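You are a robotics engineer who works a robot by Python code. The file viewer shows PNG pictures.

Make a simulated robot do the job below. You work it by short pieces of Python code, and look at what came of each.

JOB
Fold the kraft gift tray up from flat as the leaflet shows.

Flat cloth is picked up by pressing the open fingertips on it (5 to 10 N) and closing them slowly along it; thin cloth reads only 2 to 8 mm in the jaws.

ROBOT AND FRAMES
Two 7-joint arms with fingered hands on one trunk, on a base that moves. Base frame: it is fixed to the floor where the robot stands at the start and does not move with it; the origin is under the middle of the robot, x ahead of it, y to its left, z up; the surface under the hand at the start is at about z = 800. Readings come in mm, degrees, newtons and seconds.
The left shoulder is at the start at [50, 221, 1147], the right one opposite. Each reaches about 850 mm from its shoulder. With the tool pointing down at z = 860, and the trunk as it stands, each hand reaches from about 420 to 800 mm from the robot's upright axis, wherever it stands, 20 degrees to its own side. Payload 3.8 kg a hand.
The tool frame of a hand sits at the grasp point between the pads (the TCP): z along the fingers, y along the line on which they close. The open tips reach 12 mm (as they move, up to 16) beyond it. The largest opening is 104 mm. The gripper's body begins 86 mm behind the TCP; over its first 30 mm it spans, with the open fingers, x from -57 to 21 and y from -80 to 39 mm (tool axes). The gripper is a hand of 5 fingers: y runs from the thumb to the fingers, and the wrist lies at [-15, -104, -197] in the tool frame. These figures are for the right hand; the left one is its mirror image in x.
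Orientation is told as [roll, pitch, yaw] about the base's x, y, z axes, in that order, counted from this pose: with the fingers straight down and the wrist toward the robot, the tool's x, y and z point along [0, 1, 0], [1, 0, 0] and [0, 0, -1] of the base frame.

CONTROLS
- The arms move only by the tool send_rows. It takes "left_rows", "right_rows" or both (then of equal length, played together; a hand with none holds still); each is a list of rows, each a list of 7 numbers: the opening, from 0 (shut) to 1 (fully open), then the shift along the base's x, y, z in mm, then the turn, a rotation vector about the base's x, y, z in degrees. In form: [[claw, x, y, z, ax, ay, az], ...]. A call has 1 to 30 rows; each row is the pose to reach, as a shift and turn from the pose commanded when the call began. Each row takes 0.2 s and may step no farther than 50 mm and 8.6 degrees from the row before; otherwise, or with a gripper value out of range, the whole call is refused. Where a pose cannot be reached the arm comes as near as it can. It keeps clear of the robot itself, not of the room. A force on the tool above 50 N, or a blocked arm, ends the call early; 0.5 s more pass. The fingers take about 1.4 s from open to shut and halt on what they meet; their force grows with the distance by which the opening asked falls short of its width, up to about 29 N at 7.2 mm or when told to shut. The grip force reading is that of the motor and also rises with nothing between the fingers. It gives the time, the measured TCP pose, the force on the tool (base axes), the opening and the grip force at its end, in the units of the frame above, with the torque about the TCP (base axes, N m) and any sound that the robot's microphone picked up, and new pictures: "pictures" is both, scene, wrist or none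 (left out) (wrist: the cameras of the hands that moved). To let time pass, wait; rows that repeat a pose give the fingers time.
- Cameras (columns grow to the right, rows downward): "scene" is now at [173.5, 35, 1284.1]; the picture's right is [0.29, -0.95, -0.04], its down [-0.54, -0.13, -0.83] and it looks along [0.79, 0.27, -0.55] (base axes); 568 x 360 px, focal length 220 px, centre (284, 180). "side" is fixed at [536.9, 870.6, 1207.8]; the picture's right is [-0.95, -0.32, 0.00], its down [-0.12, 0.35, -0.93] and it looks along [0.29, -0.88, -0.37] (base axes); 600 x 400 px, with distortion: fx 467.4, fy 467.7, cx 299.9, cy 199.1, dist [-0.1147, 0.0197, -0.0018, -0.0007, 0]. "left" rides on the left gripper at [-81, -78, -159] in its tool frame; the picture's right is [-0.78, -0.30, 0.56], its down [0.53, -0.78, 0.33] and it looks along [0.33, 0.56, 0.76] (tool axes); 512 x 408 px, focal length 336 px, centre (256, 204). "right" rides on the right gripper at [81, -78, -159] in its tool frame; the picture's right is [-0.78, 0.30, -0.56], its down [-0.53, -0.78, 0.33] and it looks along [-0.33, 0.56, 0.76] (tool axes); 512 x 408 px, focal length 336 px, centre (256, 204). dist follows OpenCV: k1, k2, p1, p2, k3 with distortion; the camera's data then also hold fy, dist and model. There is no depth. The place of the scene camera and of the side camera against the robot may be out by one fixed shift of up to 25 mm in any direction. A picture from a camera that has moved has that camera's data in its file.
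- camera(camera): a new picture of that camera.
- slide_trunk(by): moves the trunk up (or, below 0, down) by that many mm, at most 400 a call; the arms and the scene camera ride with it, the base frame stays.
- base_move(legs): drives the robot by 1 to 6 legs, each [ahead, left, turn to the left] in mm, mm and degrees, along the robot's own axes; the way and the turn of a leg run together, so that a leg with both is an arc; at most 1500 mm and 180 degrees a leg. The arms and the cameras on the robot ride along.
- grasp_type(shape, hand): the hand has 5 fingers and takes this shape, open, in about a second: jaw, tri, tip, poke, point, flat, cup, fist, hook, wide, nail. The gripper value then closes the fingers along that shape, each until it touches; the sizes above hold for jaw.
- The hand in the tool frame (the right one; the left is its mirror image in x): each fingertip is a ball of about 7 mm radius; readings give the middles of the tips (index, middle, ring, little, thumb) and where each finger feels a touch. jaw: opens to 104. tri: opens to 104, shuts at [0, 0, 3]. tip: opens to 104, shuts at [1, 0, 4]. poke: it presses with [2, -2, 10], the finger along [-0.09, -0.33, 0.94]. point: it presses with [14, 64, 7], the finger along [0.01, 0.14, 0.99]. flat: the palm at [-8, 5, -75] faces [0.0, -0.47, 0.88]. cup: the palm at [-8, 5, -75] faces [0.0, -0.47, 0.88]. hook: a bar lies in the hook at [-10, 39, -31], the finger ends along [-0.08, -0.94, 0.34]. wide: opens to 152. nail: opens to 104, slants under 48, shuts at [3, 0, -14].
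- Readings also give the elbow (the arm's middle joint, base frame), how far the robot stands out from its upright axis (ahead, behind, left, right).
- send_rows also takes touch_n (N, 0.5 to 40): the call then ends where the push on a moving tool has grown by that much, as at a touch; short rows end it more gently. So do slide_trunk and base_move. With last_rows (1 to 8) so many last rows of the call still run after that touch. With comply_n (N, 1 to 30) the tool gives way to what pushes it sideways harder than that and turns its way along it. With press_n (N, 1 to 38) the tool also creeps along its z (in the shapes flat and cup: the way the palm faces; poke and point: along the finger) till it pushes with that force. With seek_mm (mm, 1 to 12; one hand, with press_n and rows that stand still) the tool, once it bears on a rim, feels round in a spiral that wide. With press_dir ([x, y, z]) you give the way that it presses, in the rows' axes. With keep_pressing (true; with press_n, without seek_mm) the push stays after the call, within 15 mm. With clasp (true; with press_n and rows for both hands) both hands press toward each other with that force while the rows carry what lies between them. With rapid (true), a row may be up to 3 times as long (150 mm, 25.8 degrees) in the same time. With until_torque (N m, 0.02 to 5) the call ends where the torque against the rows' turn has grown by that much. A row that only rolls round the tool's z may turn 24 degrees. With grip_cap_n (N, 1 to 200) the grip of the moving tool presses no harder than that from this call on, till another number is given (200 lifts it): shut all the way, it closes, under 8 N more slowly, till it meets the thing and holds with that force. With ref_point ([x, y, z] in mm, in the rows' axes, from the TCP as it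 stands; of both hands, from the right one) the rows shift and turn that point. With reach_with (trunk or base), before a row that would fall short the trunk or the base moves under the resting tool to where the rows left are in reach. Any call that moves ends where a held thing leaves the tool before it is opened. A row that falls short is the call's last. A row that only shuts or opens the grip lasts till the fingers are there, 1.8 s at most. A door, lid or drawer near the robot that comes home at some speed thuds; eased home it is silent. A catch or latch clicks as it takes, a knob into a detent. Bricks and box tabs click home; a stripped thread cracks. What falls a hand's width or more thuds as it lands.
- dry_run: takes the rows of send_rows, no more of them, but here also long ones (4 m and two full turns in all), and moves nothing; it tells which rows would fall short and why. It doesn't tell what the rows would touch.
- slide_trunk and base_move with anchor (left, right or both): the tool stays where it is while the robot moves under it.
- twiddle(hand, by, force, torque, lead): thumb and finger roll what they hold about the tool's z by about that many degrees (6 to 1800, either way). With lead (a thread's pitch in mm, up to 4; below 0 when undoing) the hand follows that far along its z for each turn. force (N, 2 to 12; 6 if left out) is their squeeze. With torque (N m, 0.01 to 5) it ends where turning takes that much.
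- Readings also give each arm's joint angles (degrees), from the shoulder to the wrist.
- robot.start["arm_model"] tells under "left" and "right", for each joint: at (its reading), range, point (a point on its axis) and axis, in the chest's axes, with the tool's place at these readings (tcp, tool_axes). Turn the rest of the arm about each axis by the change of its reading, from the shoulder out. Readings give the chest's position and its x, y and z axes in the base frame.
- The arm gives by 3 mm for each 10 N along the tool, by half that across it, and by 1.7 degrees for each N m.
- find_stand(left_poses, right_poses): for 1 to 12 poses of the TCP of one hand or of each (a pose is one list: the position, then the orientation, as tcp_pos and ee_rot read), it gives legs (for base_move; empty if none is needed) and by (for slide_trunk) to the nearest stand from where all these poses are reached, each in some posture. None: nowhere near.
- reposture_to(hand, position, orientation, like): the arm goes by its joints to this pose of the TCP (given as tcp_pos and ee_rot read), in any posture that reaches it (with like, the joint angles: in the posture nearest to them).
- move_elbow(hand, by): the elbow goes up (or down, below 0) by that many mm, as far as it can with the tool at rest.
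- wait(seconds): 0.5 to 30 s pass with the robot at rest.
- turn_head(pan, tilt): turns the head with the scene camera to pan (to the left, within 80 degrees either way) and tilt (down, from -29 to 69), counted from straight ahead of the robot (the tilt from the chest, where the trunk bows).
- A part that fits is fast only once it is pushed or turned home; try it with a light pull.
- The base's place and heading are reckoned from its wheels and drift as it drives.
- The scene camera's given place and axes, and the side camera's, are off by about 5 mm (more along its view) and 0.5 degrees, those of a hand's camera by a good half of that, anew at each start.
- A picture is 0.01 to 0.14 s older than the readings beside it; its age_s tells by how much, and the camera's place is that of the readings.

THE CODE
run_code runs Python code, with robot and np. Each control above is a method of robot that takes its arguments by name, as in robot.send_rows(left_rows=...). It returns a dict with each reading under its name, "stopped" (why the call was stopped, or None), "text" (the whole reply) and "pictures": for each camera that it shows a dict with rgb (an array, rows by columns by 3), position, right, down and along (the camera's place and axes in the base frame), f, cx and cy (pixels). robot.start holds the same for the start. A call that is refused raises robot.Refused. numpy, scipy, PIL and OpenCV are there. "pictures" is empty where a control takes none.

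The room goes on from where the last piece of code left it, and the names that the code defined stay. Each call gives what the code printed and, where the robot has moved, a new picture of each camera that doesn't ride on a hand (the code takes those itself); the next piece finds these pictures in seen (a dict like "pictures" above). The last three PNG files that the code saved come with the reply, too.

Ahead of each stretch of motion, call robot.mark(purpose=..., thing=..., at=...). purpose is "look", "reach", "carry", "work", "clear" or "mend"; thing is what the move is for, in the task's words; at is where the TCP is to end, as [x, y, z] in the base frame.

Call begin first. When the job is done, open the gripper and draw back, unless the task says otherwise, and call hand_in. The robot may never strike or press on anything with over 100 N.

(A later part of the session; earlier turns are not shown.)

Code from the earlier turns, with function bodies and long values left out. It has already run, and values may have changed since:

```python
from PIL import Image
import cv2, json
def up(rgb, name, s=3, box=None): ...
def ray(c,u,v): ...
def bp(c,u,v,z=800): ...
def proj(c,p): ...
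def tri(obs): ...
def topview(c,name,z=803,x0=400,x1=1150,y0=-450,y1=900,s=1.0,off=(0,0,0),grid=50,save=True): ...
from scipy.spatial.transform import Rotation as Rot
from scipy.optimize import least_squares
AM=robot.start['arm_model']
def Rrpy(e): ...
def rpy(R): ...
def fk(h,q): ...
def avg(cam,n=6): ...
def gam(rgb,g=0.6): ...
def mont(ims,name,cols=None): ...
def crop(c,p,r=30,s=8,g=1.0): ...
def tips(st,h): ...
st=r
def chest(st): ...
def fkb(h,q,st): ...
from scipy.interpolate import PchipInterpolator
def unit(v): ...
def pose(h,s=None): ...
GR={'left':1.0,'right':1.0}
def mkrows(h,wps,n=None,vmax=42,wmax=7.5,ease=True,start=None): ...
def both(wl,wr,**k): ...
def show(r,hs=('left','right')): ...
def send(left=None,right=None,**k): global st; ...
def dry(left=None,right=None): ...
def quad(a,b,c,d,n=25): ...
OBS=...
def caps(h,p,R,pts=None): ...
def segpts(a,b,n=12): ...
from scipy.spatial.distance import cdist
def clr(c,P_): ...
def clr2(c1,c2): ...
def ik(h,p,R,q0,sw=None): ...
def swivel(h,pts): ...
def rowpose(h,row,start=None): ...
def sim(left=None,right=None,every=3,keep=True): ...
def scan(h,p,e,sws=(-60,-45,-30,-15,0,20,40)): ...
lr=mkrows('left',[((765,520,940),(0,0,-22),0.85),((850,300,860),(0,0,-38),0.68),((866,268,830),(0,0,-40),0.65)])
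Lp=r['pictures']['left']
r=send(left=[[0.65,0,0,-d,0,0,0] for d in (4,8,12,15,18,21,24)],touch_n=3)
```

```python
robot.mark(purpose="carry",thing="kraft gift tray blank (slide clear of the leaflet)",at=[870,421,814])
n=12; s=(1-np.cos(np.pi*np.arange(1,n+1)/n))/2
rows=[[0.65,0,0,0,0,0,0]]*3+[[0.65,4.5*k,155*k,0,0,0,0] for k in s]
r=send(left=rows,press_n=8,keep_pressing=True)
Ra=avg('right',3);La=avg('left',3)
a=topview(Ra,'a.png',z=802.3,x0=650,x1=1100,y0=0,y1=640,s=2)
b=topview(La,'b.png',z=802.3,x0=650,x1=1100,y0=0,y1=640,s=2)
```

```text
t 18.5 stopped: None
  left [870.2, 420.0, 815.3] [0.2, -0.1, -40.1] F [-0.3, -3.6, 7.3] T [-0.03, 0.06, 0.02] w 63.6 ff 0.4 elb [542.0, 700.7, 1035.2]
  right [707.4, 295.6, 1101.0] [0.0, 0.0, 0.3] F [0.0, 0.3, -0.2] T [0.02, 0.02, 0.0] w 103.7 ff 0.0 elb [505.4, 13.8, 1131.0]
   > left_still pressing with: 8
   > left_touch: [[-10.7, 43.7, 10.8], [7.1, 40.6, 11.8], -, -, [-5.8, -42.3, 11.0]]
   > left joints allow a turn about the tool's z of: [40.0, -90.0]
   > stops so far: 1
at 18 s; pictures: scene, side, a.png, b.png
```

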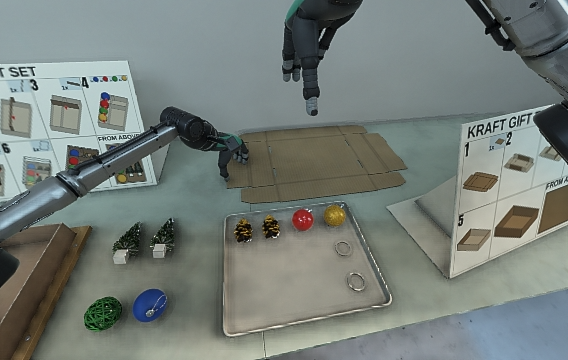

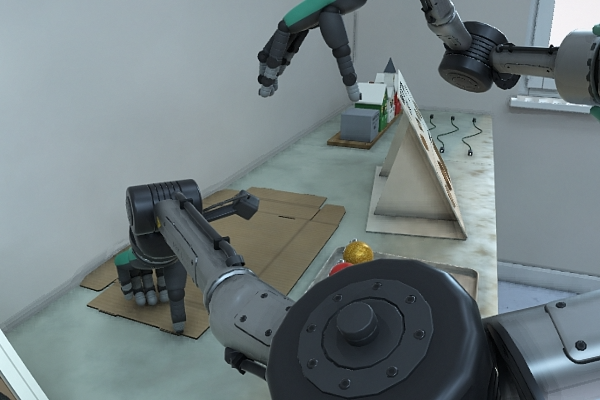

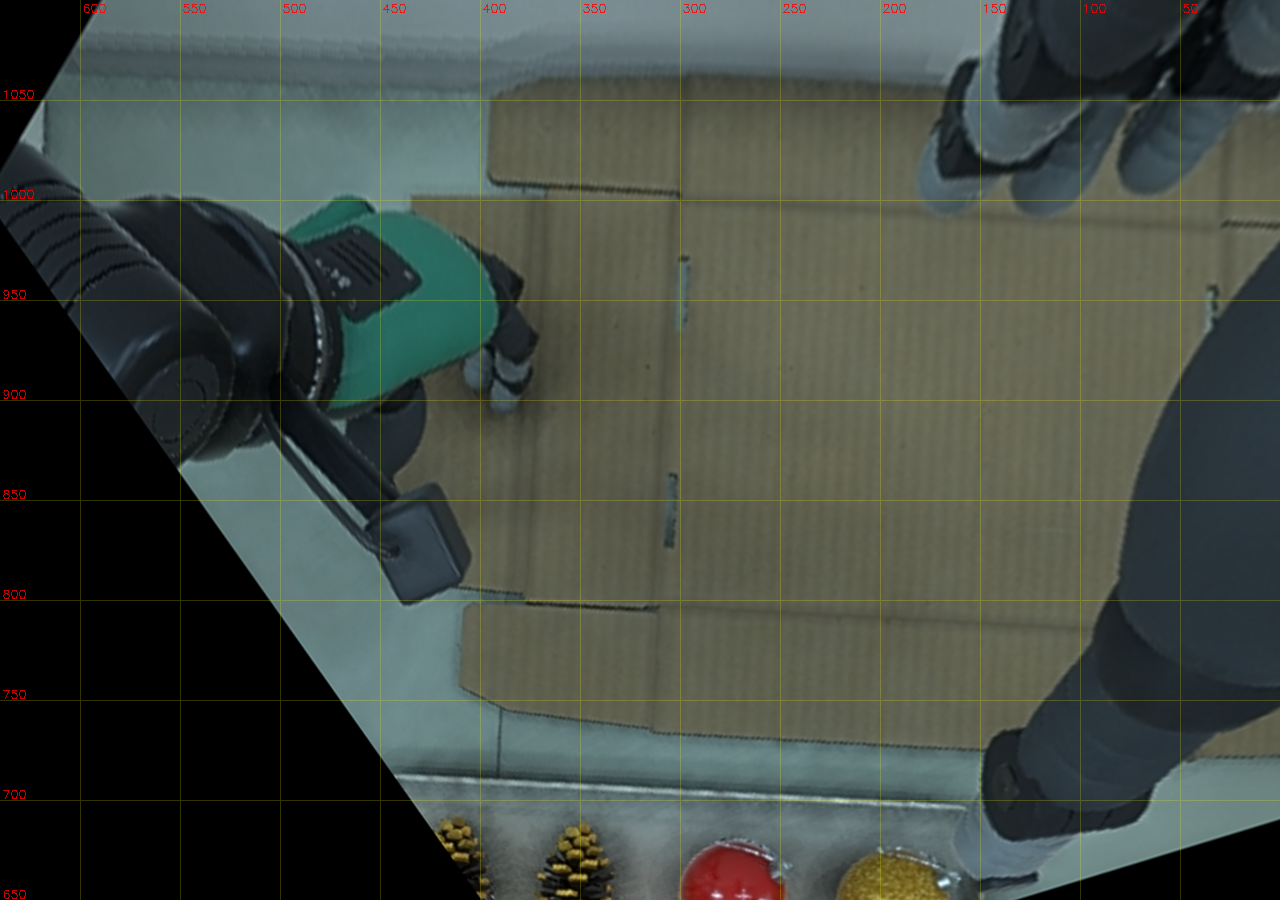

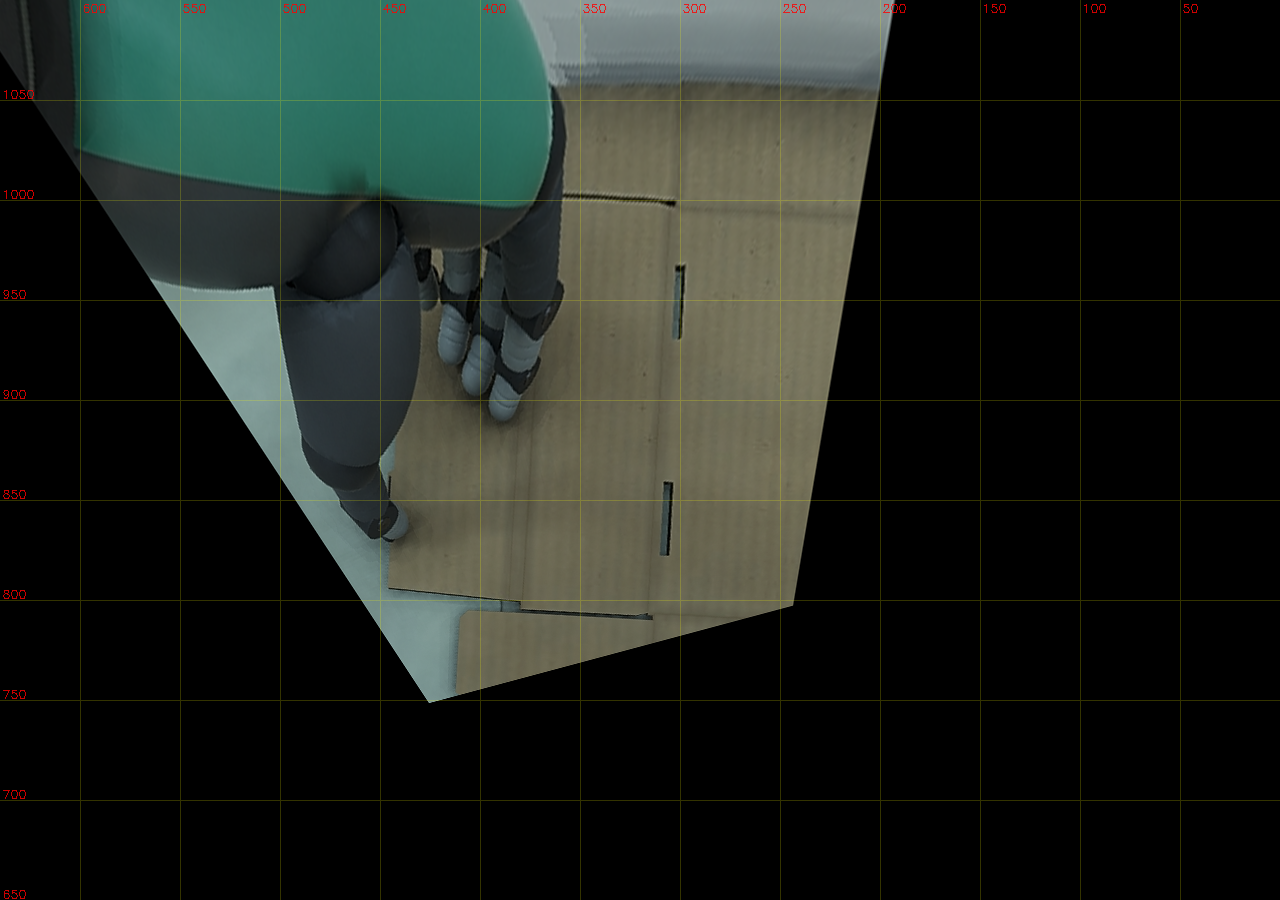

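```python
La=avg('left',8); Sa=avg('side',6)
up(La['rgb'],'a.png',2.5)
b=topview(La,'b.png',z=802.3,x0=770,x1=880,y0=290,y1=460,s=8,grid=10)
print(st['left_fingertips'])
up(Sa['rgb'],'c.png',3,(60,160,400,360))
```

```text
[[-6.2, 40.3, 3.7], [11.4, 41.7, 3.1], [26.9, 42.1, -0.4], [43.1, 42.8, -12.2], [-2.0, -37.8, 3.3]]
at 18 s; pictures: a.png, b.png, c.png
```

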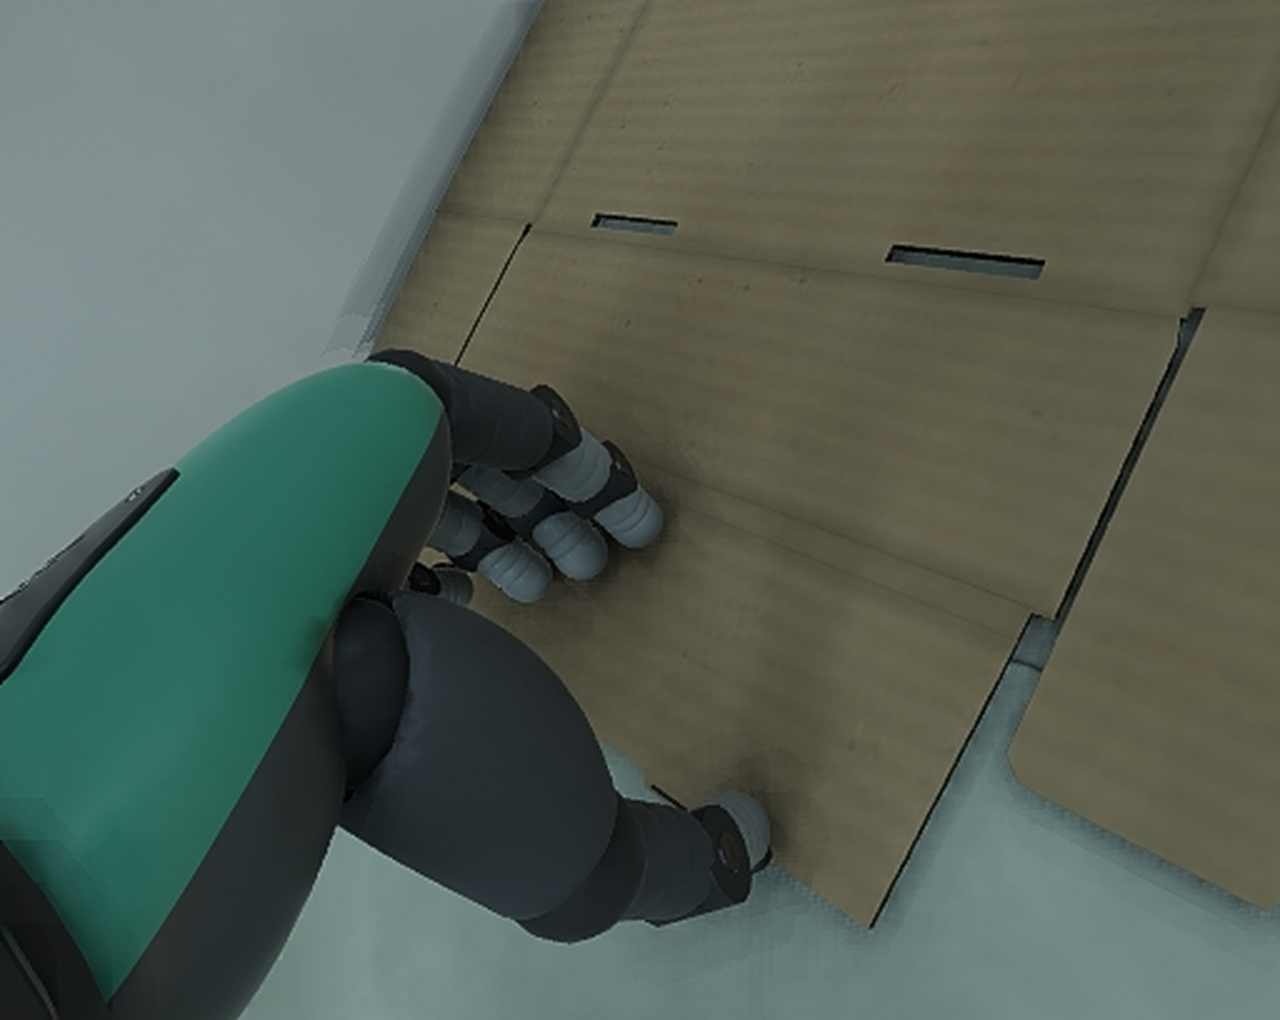

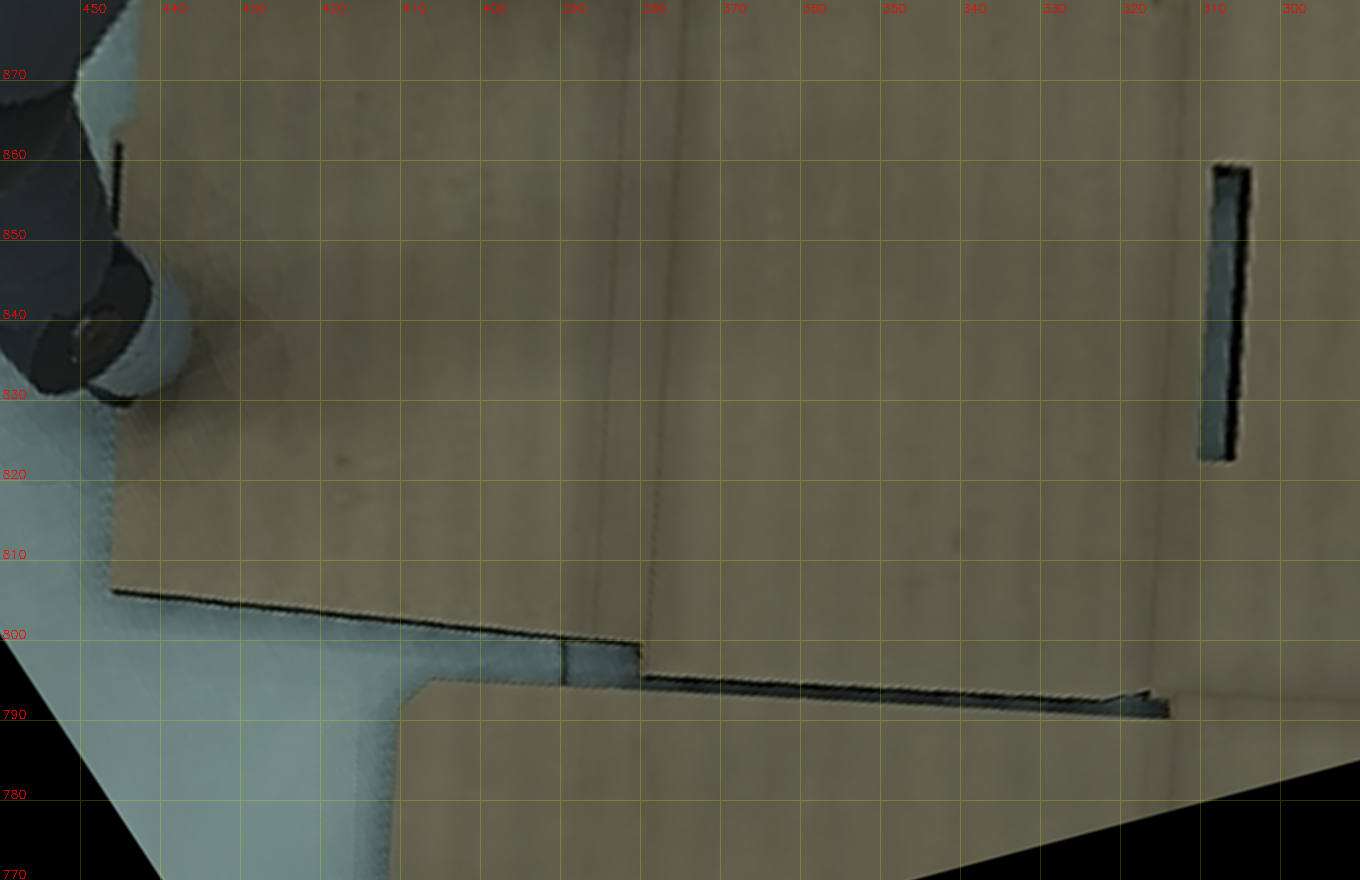

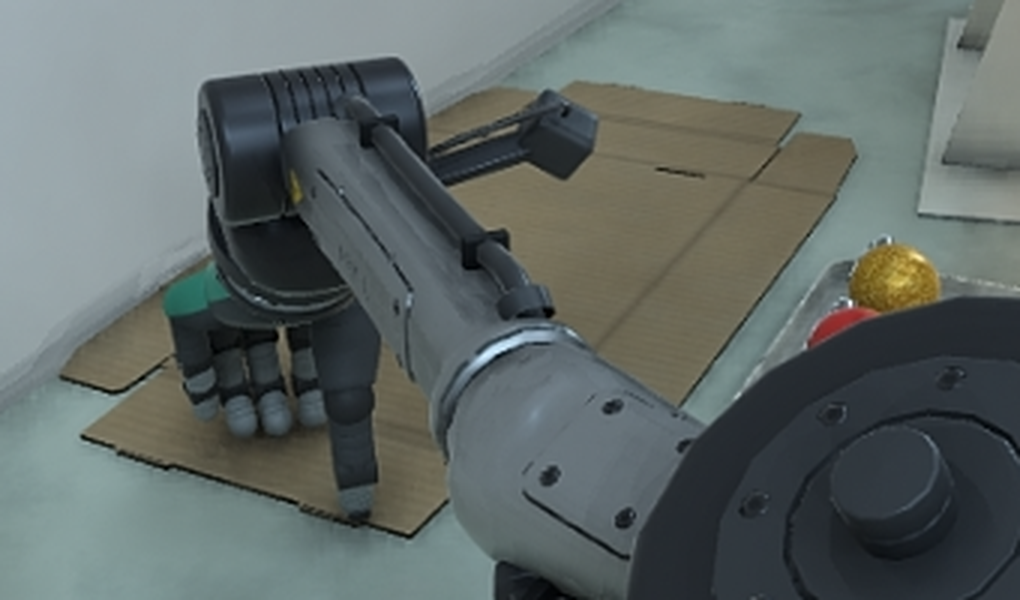

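```python
def caps(h,p,R,pts=None):
    m=np.array([1 if h=='right' else -1,1,1]); T=lambda v:p+R@(np.array(v,float)*m)
    c={'wrist':(T([-15,-104,-197]),T([-15,-104,-197]),52),'flange':(T([-15,-85,-172]),T([-15,-65,-145]),44),'palmA':(T([-2,-60,-135]),T([2,12,-75]),22),'palmB':(T([-30,-60,-135]),T([-38,12,-75]),22),
       'cam':(T([81,-78,-159]),T([85,-85,-170]),26),'brk':(T([81,-85,-175]),T([20,-75,-160]),14),'thumb':(T([0,-50,-100]),T([0,-50,-20]),17),'fing':(T([-10,20,-70]),T([-10,45,-5]),25)}
    if pts is not None:
        mid=pts[3]+0.5*(pts[5]-pts[3])
        c.update({'up':(pts[1],pts[3],45),'elb':(pts[3],pts[3],74),'fore':(pts[3],mid,42),'fore2':(mid,pts[5],32)})
    return c
def Rl(yaw,pitch=0,roll=0):
    "yaw, then lean about base y (pitch) and base x (roll)"
    return Rot.from_euler('y',pitch,degrees=True).as_matrix()@Rot.from_euler('x',roll,degrees=True).as_matrix()@Rrpy([0,0,yaw])
RLh=Rl(-75,-6); print(rpy(RLh))
wl=[((868,405,835),Rl(-45,-1),0.72),((864,325,828),RLh,0.95)]
wr=[((730,225,980),(0,-4,0),0.7),((752,205,872),(0,-8,0),0.43)]
lr,rr=both(wl,wr); sim(lr,rr,every=2); dry(lr,rr)
for p,e in [((757,205,797),(0,-8,0)),((790,205,845),(0,-8,0)),((850,205,850),(0,-8,0)),((850,225,850),(0,-8,0)),((850,205,850),(0,-20,0))]:
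    scan('right',p,e); print(clr2(caps('left',np.array([864,325,815.]),RLh),caps('right',np.array(p,float),Rrpy(e))))
```

```text
[  5.8  -1.6 -75.1]
1  l [868. 405. 835.] e0 q[ 75.  16. -71.  63.  65. -53.  -2.] r [ 713.  272. 1072.] e0 q[  84.   50.  -52.  122. -120.  101. -121.] (73, 'elb') (157, 'flange') (110, 'cam', 'fing')
3  l [866. 376. 835.] e0 q[ 76.  11. -72.  57.  73. -51. -16.] r [ 724.  236. 1010.] e0 q[  69.   58.  -48.  126. -128.   91. -125.] (91, 'fore') (171, 'wrist') (121, 'cam', 'fing')
5  l [865. 350. 833.] e0 q[ 78.   5. -72.  49.  81. -51. -32.] r [737. 215. 943.] e0 q[  54.   61.  -45.  126. -138.   80. -127.] (75, 'fore') (178, 'wrist') (114, 'palmA', 'fing')
7  l [864. 328. 829.] e0 q[ 79.  -1. -73.  38.  88. -53. -47.] r [750. 205. 881.] e0 q[  43.   60.  -45.  122. -148.   70. -126.] (59, 'fore') (186, 'wrist') (86, 'fing', 'fing')
8  l [864. 325. 828.] e0 q[ 79.  -2. -73.  36.  89. -53. -49.] r [752. 205. 872.] e0 q[  42.   60.  -45.  121. -150.   69. -126.] (56, 'fore') (187, 'wrist') (81, 'fing', 'fing')
every row is in reach
left fingertips at the last pose, as now bent (base frame): [[869.0, 287.0, 819.0], [885.0, 291.0, 821.0], [901.0, 294.0, 826.0], [915.0, 297.0, 840.0], [852.0, 364.0, 818.0]]
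right fingertips at the last pose, as now bent (base frame): [[811.0, 212.0, 878.0], [812.0, 195.0, 877.0], [812.0, 178.0, 881.0], [807.0, 163.0, 899.0], [695.0, 205.0, 863.0]]
right (757, 205, 797) (0, -8, 0) -60:61(e2) -45:58 -30:45 -15:38 0:36 20:41 40:49 [  44.   59.  -58.  114. -158.   59. -118.]
(73, 'fing', 'fing')
right (790, 205, 845) (0, -8, 0) -60:65 -45:48 -30:36 -15:31 0:32 20:41 40:57 [  55.   58.  -60.  111. -149.   62. -123.]
(58, 'fing', 'fing')
right (850, 205, 850) (0, -8, 0) -60:45 -45:33 -30:18 -15:12 0:12 20:22 40:50 [  64.   51.  -65.   97. -145.   58. -128.]
(47, 'cam', 'cam')
right (850, 225, 850) (0, -8, 0) -60:41 -45:32 -30:25 -15:19 0:19 20:31 40:62 [  66.   49.  -68.   97. -146.   60. -126.]
(29, 'cam', 'cam')
right (850, 205, 850) (0, -20, 0) -60:31(e5) -45:27(e3) -30:22 -15:18 0:17 20:24 40:39 [  56.   54.  -63.  103. -163.   51. -116.]
(46, 'cam', 'cam')
at 18 s; pictures: scene, side
```

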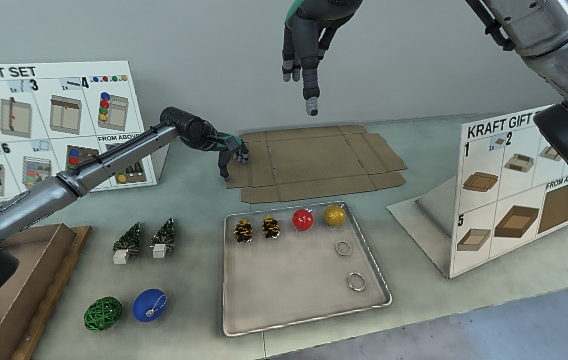

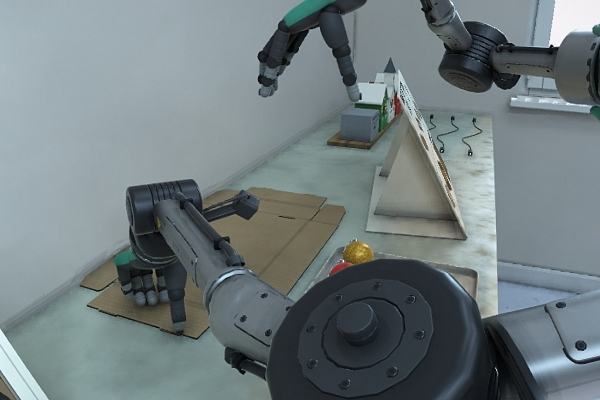

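```python
def cmdpose(h):
    d=robot.dry_run(**{h+'_rows':[[GR[h],0,0,0,0,0,0]]})
    t=np.array(d[h+' fingertips at the last pose, as now bent (base frame)'])
    p,R=pose(h); return p+(t-tips(st,h)).mean(0),R
robot.mark(purpose="reach",thing="near side wall of the tray blank",at=[752,208,872])
r=robot.grasp_type(shape='nail',hand='right'); st=r; show(r)
cl=cmdpose('left');cr=cmdpose('right'); print(cl[0],cr[0])
wl=[((869,412,830),Rl(-43,-0.5),0.68),((866,370,832),Rl(-60,-3),0.82),((864,325,826),RLh,0.95)]
wr=[((730,228,980),(0,-4,0),0.7),((752,208,872),(0,-8,0),0.43)]
lr=mkrows('left',wl,n=10,start=cl); rr=mkrows('right',wr,n=10,start=cr)
r=send(lr,rr)
print(r['right_fingertips'],r['left_fingertips'])
La=avg('left',4);Ra=avg('right',4);Sa=avg('side',4)
mont([La['rgb'],Ra['rgb']],'a0.png'); up(np.array(Image.open('a0.png')),'a.png',1.6)
```

```text
t 19.4 stopped: None
  left [870.2, 420.1, 815.4] [0.2, -0.1, -40.1] F [-0.5, -2.9, 7.2] T [0.03, 0.1, 0.03] w 63.6 ff 0.3 elb [540.3, 697.5, 1032.5]
  right [707.4, 295.8, 1101.0] [0.0, 0.0, 0.3] F [0.7, 0.3, -0.2] T [-0.05, -0.03, -0.02] w 97.7 ff 0.1 elb [505.4, 13.8, 1131.0]
   > left_still pressing with: 8
   > left_touch: [[-10.0, 42.9, 10.8], [6.6, 40.1, 12.0], -, -, [-4.5, -41.5, 11.2]]
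   > stops so far: 1
[870.  422.6 809.8] [ 708.5  296.  1103. ]
t 22.2 stopped: None
  left [864.0, 323.1, 825.6] [5.6, -1.2, -74.6] F [-0.1, -0.3, 0.5] T [-0.01, 0.01, -0.02] w 96.6 ff 0.0 elb [551.9, 600.2, 1057.8]
  right [751.5, 208.1, 870.7] [-0.1, -7.8, 0.0] F [-0.4, 0.4, 0.2] T [0.0, 0.02, 0.02] w 43.1 ff 0.1 elb [406.8, -52.8, 1066.6]
   > left joints allow a turn about the tool's z of: [0.0, -110.0]
   > right joints allow a turn about the tool's z of: [310.0, -30.0]
   > stops so far: 1
[[0.8, 27.4, -14.0], [-8.9, -3.7, -47.4], [-24.4, -7.0, -55.6], [-35.9, -9.5, -62.0], [1.7, -28.9, -15.5]] [[-5.6, 53.4, 3.8], [11.6, 56.0, 4.3], [27.1, 57.2, -0.2], [42.7, 53.5, -17.2], [-0.1, -56.7, 2.3]]
at 22 s; pictures: scene, side, a0.png, a.png
```

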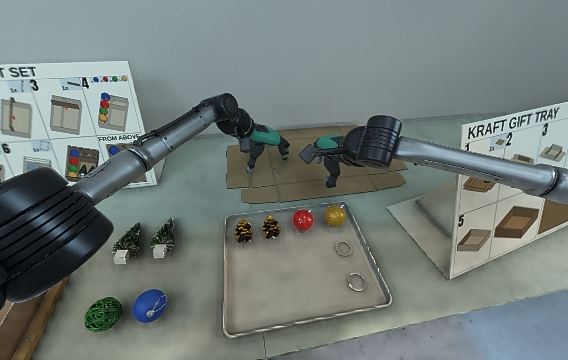

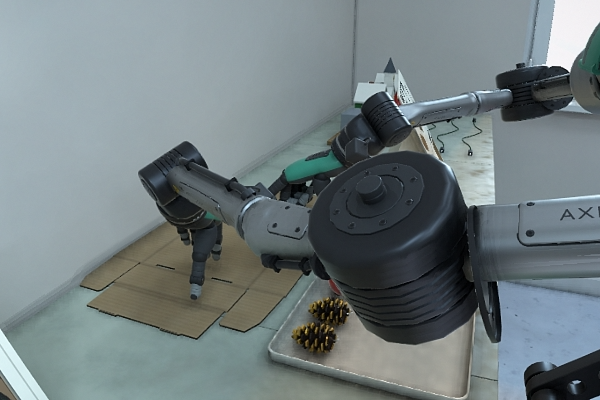

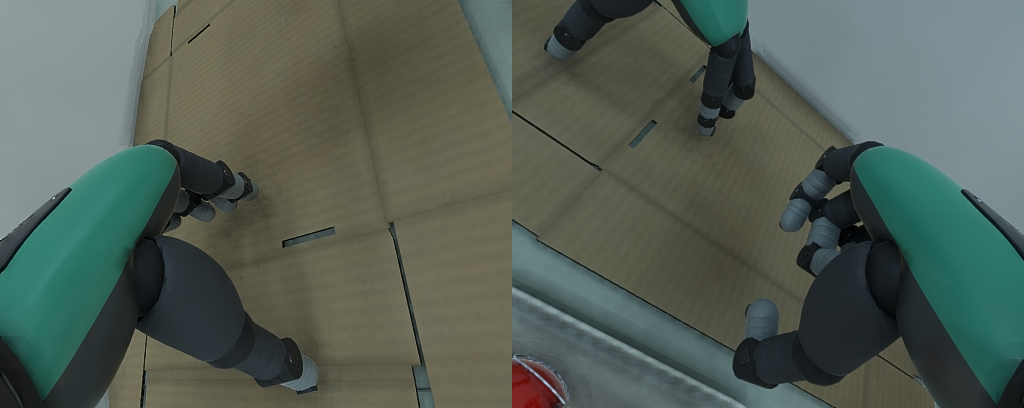

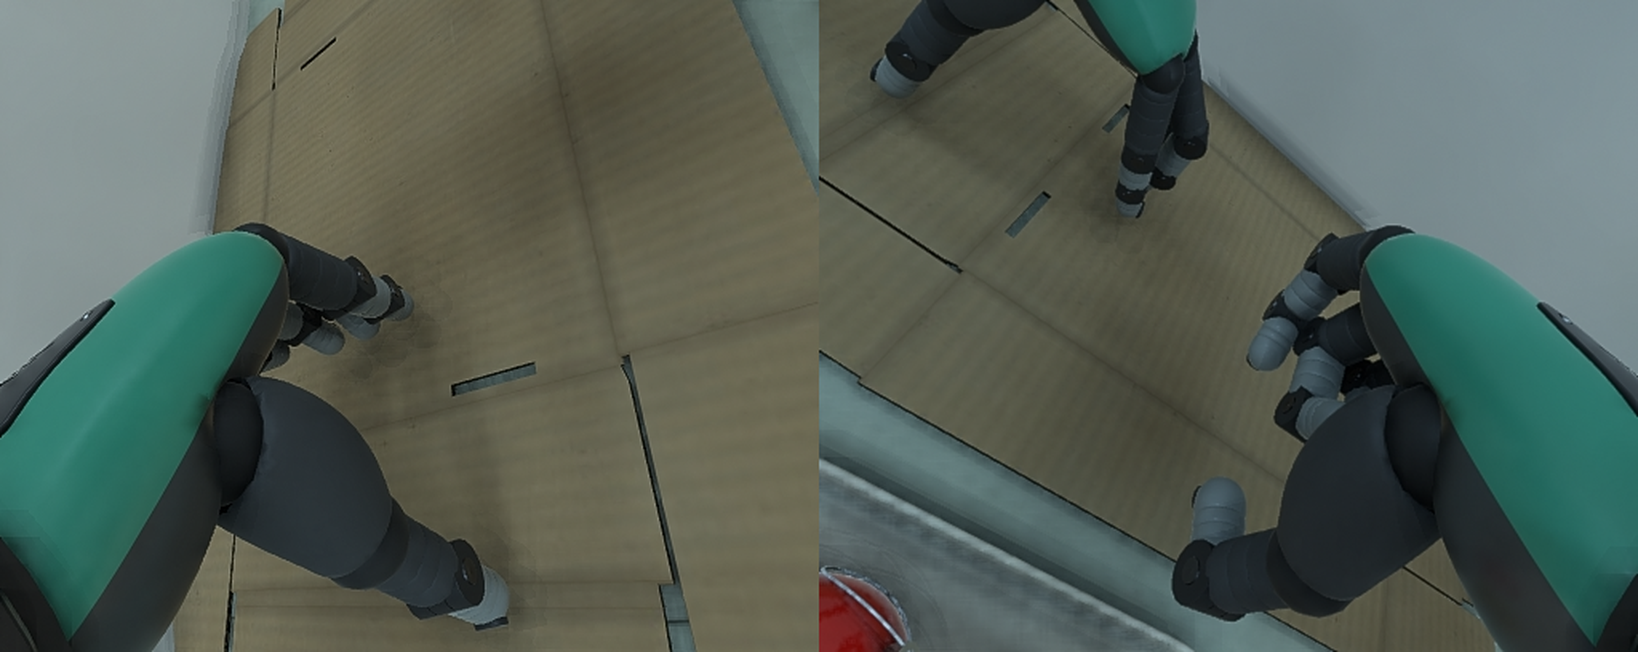

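```python
Ra=avg('right',8)
def planeview(c,o,a,b,ra,rb,s=6,grid=10,g=0.7):
    A,B=np.meshgrid(np.arange(ra[0],ra[1],1/s),np.arange(rb[0],rb[1],1/s))
    pts=np.array(o)+A.ravel()[:,None]*np.array(a)+B.ravel()[:,None]*np.array(b)
    uv=proj(c,pts)
    im=cv2.remap(gam(c['rgb'],g),uv[:,0].reshape(A.shape).astype('f4')-0.5,uv[:,1].reshape(A.shape).astype('f4')-0.5,cv2.INTER_CUBIC)
    ov=im.copy()
    for x in range(int(np.ceil(ra[0]/grid)*grid),int(ra[1]),grid):
        k=int((x-ra[0])*s); cv2.line(ov,(k,0),(k,im.shape[0]),(255,255,0),1); cv2.putText(im,str(x),(k+2,12),0,0.4,(255,0,0),1)
    for y in range(int(np.ceil(rb[0]/grid)*grid),int(rb[1]),grid):
        k=int((y-rb[0])*s); cv2.line(ov,(0,k),(im.shape[1],k),(255,255,0),1); cv2.putText(im,str(y),(2,k-2),0,0.4,(255,0,0),1)
    return cv2.addWeighted(im,0.8,ov,0.2,0)
p,R=pose('right')
im=planeview(Ra,p+R[:,0]*1.5,R[:,1],R[:,2],(-90,70),(-80,20),s=8)
Image.fromarray(im).save('a.png')
tr=tips(st,'right'); print(tr, proj(Ra,tr))
mont([crop(Ra,tr[4]+[-8,0,5],r=45,s=8,g=.6),crop(Ra,tr[0],r=45,s=8,g=.6)],'b.png')
_=topview(Ra,'c.png',z=802,x0=660,x1=900,y0=100,y1=400,s=4,grid=10)
```

```text
[[776.7 208.9 888.3]
 [741.4 199.3 917.2]
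 [737.  183.8 924.9]
 [733.7 172.3 930.9]
 [720.8 209.8 882.1]] [[279.2 219.4]
 [321.7 262.9]
 [357.5 282.1]
 [385.6 296.9]
 [249.2 311.4]]
at 22 s; pictures: a.png, b.png, c.png
```

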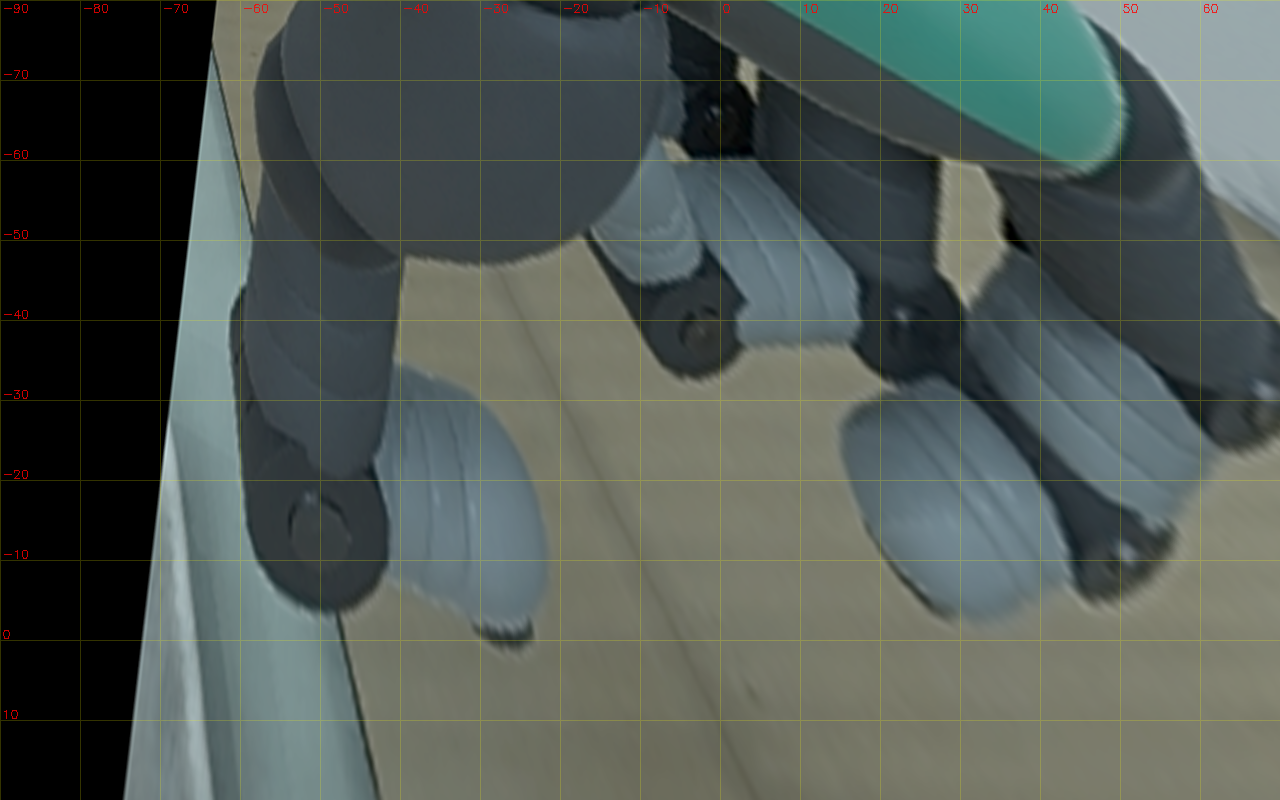

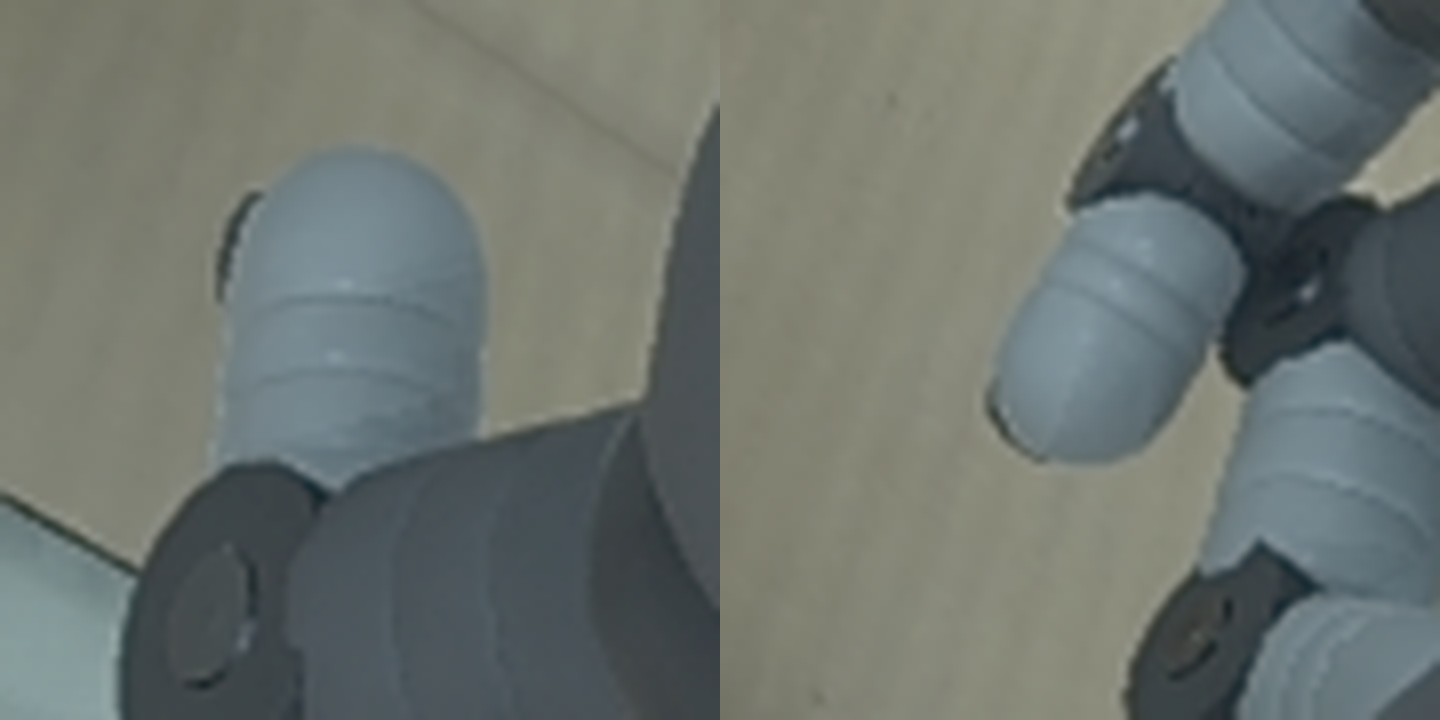

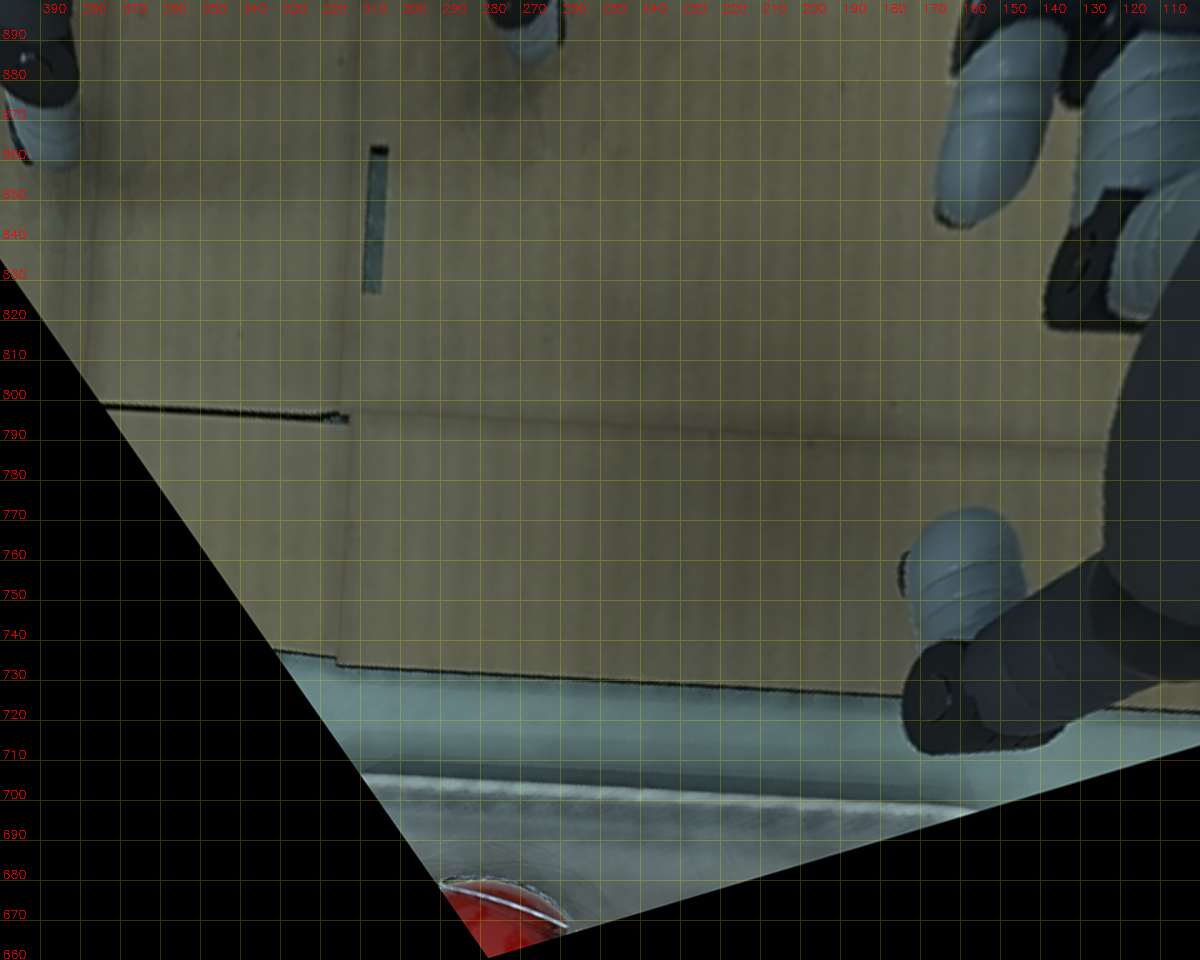

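```python
NT=np.array([1.7,-27,-6.])   # right thumb nail tip in tool frame at opening 0.43
Rn=Rrpy([0,-7,-20])
tgt=np.array([714,128,808])-Rn@NT; print(tgt)
RLh=Rrpy([5.6,0.3,-74.6])
lr,rr=both([((863,303,817.5),RLh,0.95)],[(tgt+[4,8,45],Rrpy([0,-7.3,-16]),0.43),(tgt,Rn,0.43)],vmax=25)
sim(lr,rr,every=2)
for dz,dx in [(30,8),(54,31),(60,62)]:
    scan('right',(tgt+[dx+10,0,dz-8]).round(),(0,-7,-20))
print(swivel('right',fkb('right',st['right_joint angles'],st)[2]))
dry(lr,rr)
```

```text
[739.3 117.  805.3]
1  l [864. 320. 824.] e0 q[ 78.  -5. -68.  34.  83. -54. -49.] r [749. 178. 869.] e0 q[  55.   68.  -61.  122. -148.   66. -115.] (59, 'fore2') (192, 'wrist') (90, 'cam', 'cam')
3  l [864. 313. 822.] e0 q[ 79.  -7. -68.  30.  84. -54. -50.] r [745. 134. 858.] e0 q[  46.   70.  -52.  121. -150.   67. -111.] (47, 'fore2') (198, 'wrist') (103, 'cam', 'cam')
5  l [863. 306. 819.] e0 q[ 79. -10. -68.  26.  84. -54. -52.] r [741. 119. 832.] e0 q[  42.   69.  -51.  119. -155.   68. -107.] (40, 'fore2') (204, 'wrist') (97, 'cam', 'cam')
7  l [863. 303. 818.] e0 q[ 80. -12. -68.  23.  85. -54. -53.] r [739. 117. 805.] e0 q[  39.   68.  -53.  117. -159.   67. -104.] (36, 'fore2') (208, 'wrist') (92, 'cam', 'cam')
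right [757. 117. 827.] (0, -7, -20) -60:42(e2) -45:42 -30:38 -15:33 0:31 20:35 40:38 [  38.   64.  -46.  115. -156.   70. -110.]
right [780. 117. 851.] (0, -7, -20) -60:33 -45:33 -30:30 -15:27 0:26 20:30 40:36 [  47.   63.  -50.  112. -152.   71. -112.]
right [811. 117. 857.] (0, -7, -20) -60:22 -45:22 -30:13 -15:14 0:15 20:20 40:33 [  55.   60.  -55.  105. -150.   70. -114.]
-9.624413358955334
every row is in reach
left fingertips at the last pose, as now bent (base frame): [[872.0, 251.0, 813.0], [888.0, 254.0, 815.0], [904.0, 257.0, 820.0], [917.0, 263.0, 839.0], [848.0, 360.0, 816.0]]
right fingertips at the last pose, as now bent (base frame): [[765.0, 109.0, 823.0], [728.0, 112.0, 851.0], [718.0, 98.0, 859.0], [712.0, 89.0, 866.0], [711.0, 128.0, 817.0]]
at 22 s; pictures: scene, side
```

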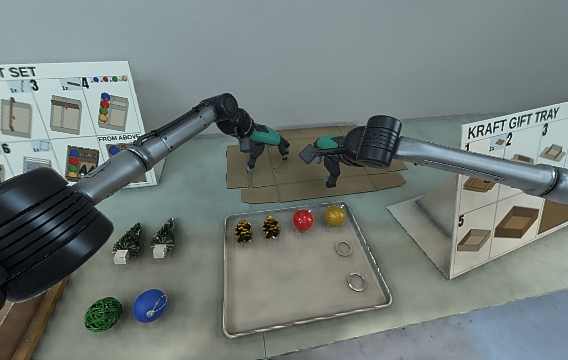

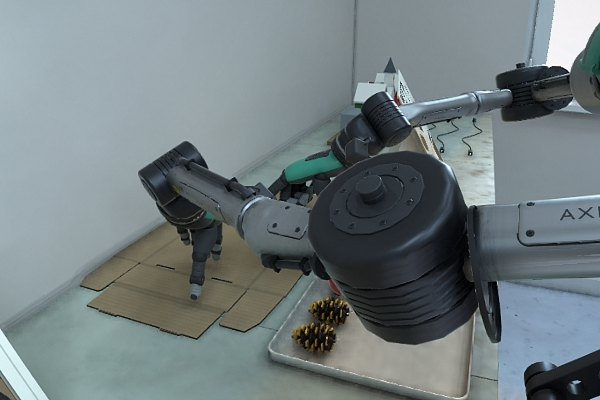

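```python
tgt=np.array([714,122,808])-Rn@NT
robot.mark(purpose="reach",thing="near side wall of the tray blank",at=tgt.round().tolist())
lr,rr=both([((862,307,818),RLh,0.95)],[(tgt+[4,8,45],Rrpy([0,-7.3,-16]),0.43),(tgt,Rn,0.43)],vmax=25)
r=send(lr,rr)
robot.mark(purpose="work",thing="hold the floor of the tray blank down",at=[862,307,813])
r=send(left=[[0.95,0,0,-2,0,0,0]]+[[0.95,0,0,-4,0,0,0]]*4,press_n=15,press_dir=[0,0,-1],keep_pressing=True)
print(r['left_fingertips'])
La=avg('left',4);Ra=avg('right',4)
mont([La['rgb'],Ra['rgb']],'a0.png'); up(np.array(Image.open('a0.png')),'a.png',1.6)
_=topview(Ra,'c.png',z=802,x0=660,x1=820,y0=60,y1=260,s=6,grid=10)
```

```text
t 24.2 stopped: None
  left [861.4, 309.1, 818.1] [5.5, 0.0, -74.7] F [0.0, 0.4, -0.3] T [-0.03, -0.02, 0.0] w 95.8 ff 0.0 elb [550.1, 576.6, 1073.3]
  right [740.6, 110.4, 804.8] [0.2, -7.4, -19.8] F [-0.2, -0.1, 0.1] T [-0.02, 0.02, 0.01] w 44.5 ff 0.1 elb [372.6, -68.6, 1069.3]
   > left joints allow a turn about the tool's z of: [0.0, -100.0]
   > right joints allow a turn about the tool's z of: [300.0, -50.0]
   > stops so far: 1
t 25.7 stopped: None
  left [861.8, 308.6, 813.6] [6.0, -1.0, -75.0] F [-3.1, 3.9, 16.3] T [-0.58, -0.25, -0.09] w 92.8 ff 0.2 elb [550.2, 568.5, 1065.7]
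  right [738.2, 114.3, 806.0] [0.3, -7.4, -19.7] F [-0.4, -0.4, 0.5] T [-0.02, 0.01, -0.01] w 44.5 ff 0.1 elb [372.6, -68.6, 1069.3]
   > left_mean force: [-2.63, 2.62, 16.09]
   > left_still pressing with: 15
   > left_touch: [[-6.7, 57.4, 10.1], [6.6, 57.0, 10.5], -, -, [-2.3, -61.6, 8.2]]
   > right_mean force: [0.0, -0.04, -0.09]
   > left joints allow a turn about the tool's z of: [0.0, -100.0]
   > stops so far: 1
[[-6.3, 57.4, 3.3], [11.2, 54.8, 4.2], [27.1, 57.2, -0.2], [42.7, 53.5, -17.2], [0.2, -58.0, 2.4]]
at 26 s; pictures: scene, side, a0.png, a.png, c.png
```

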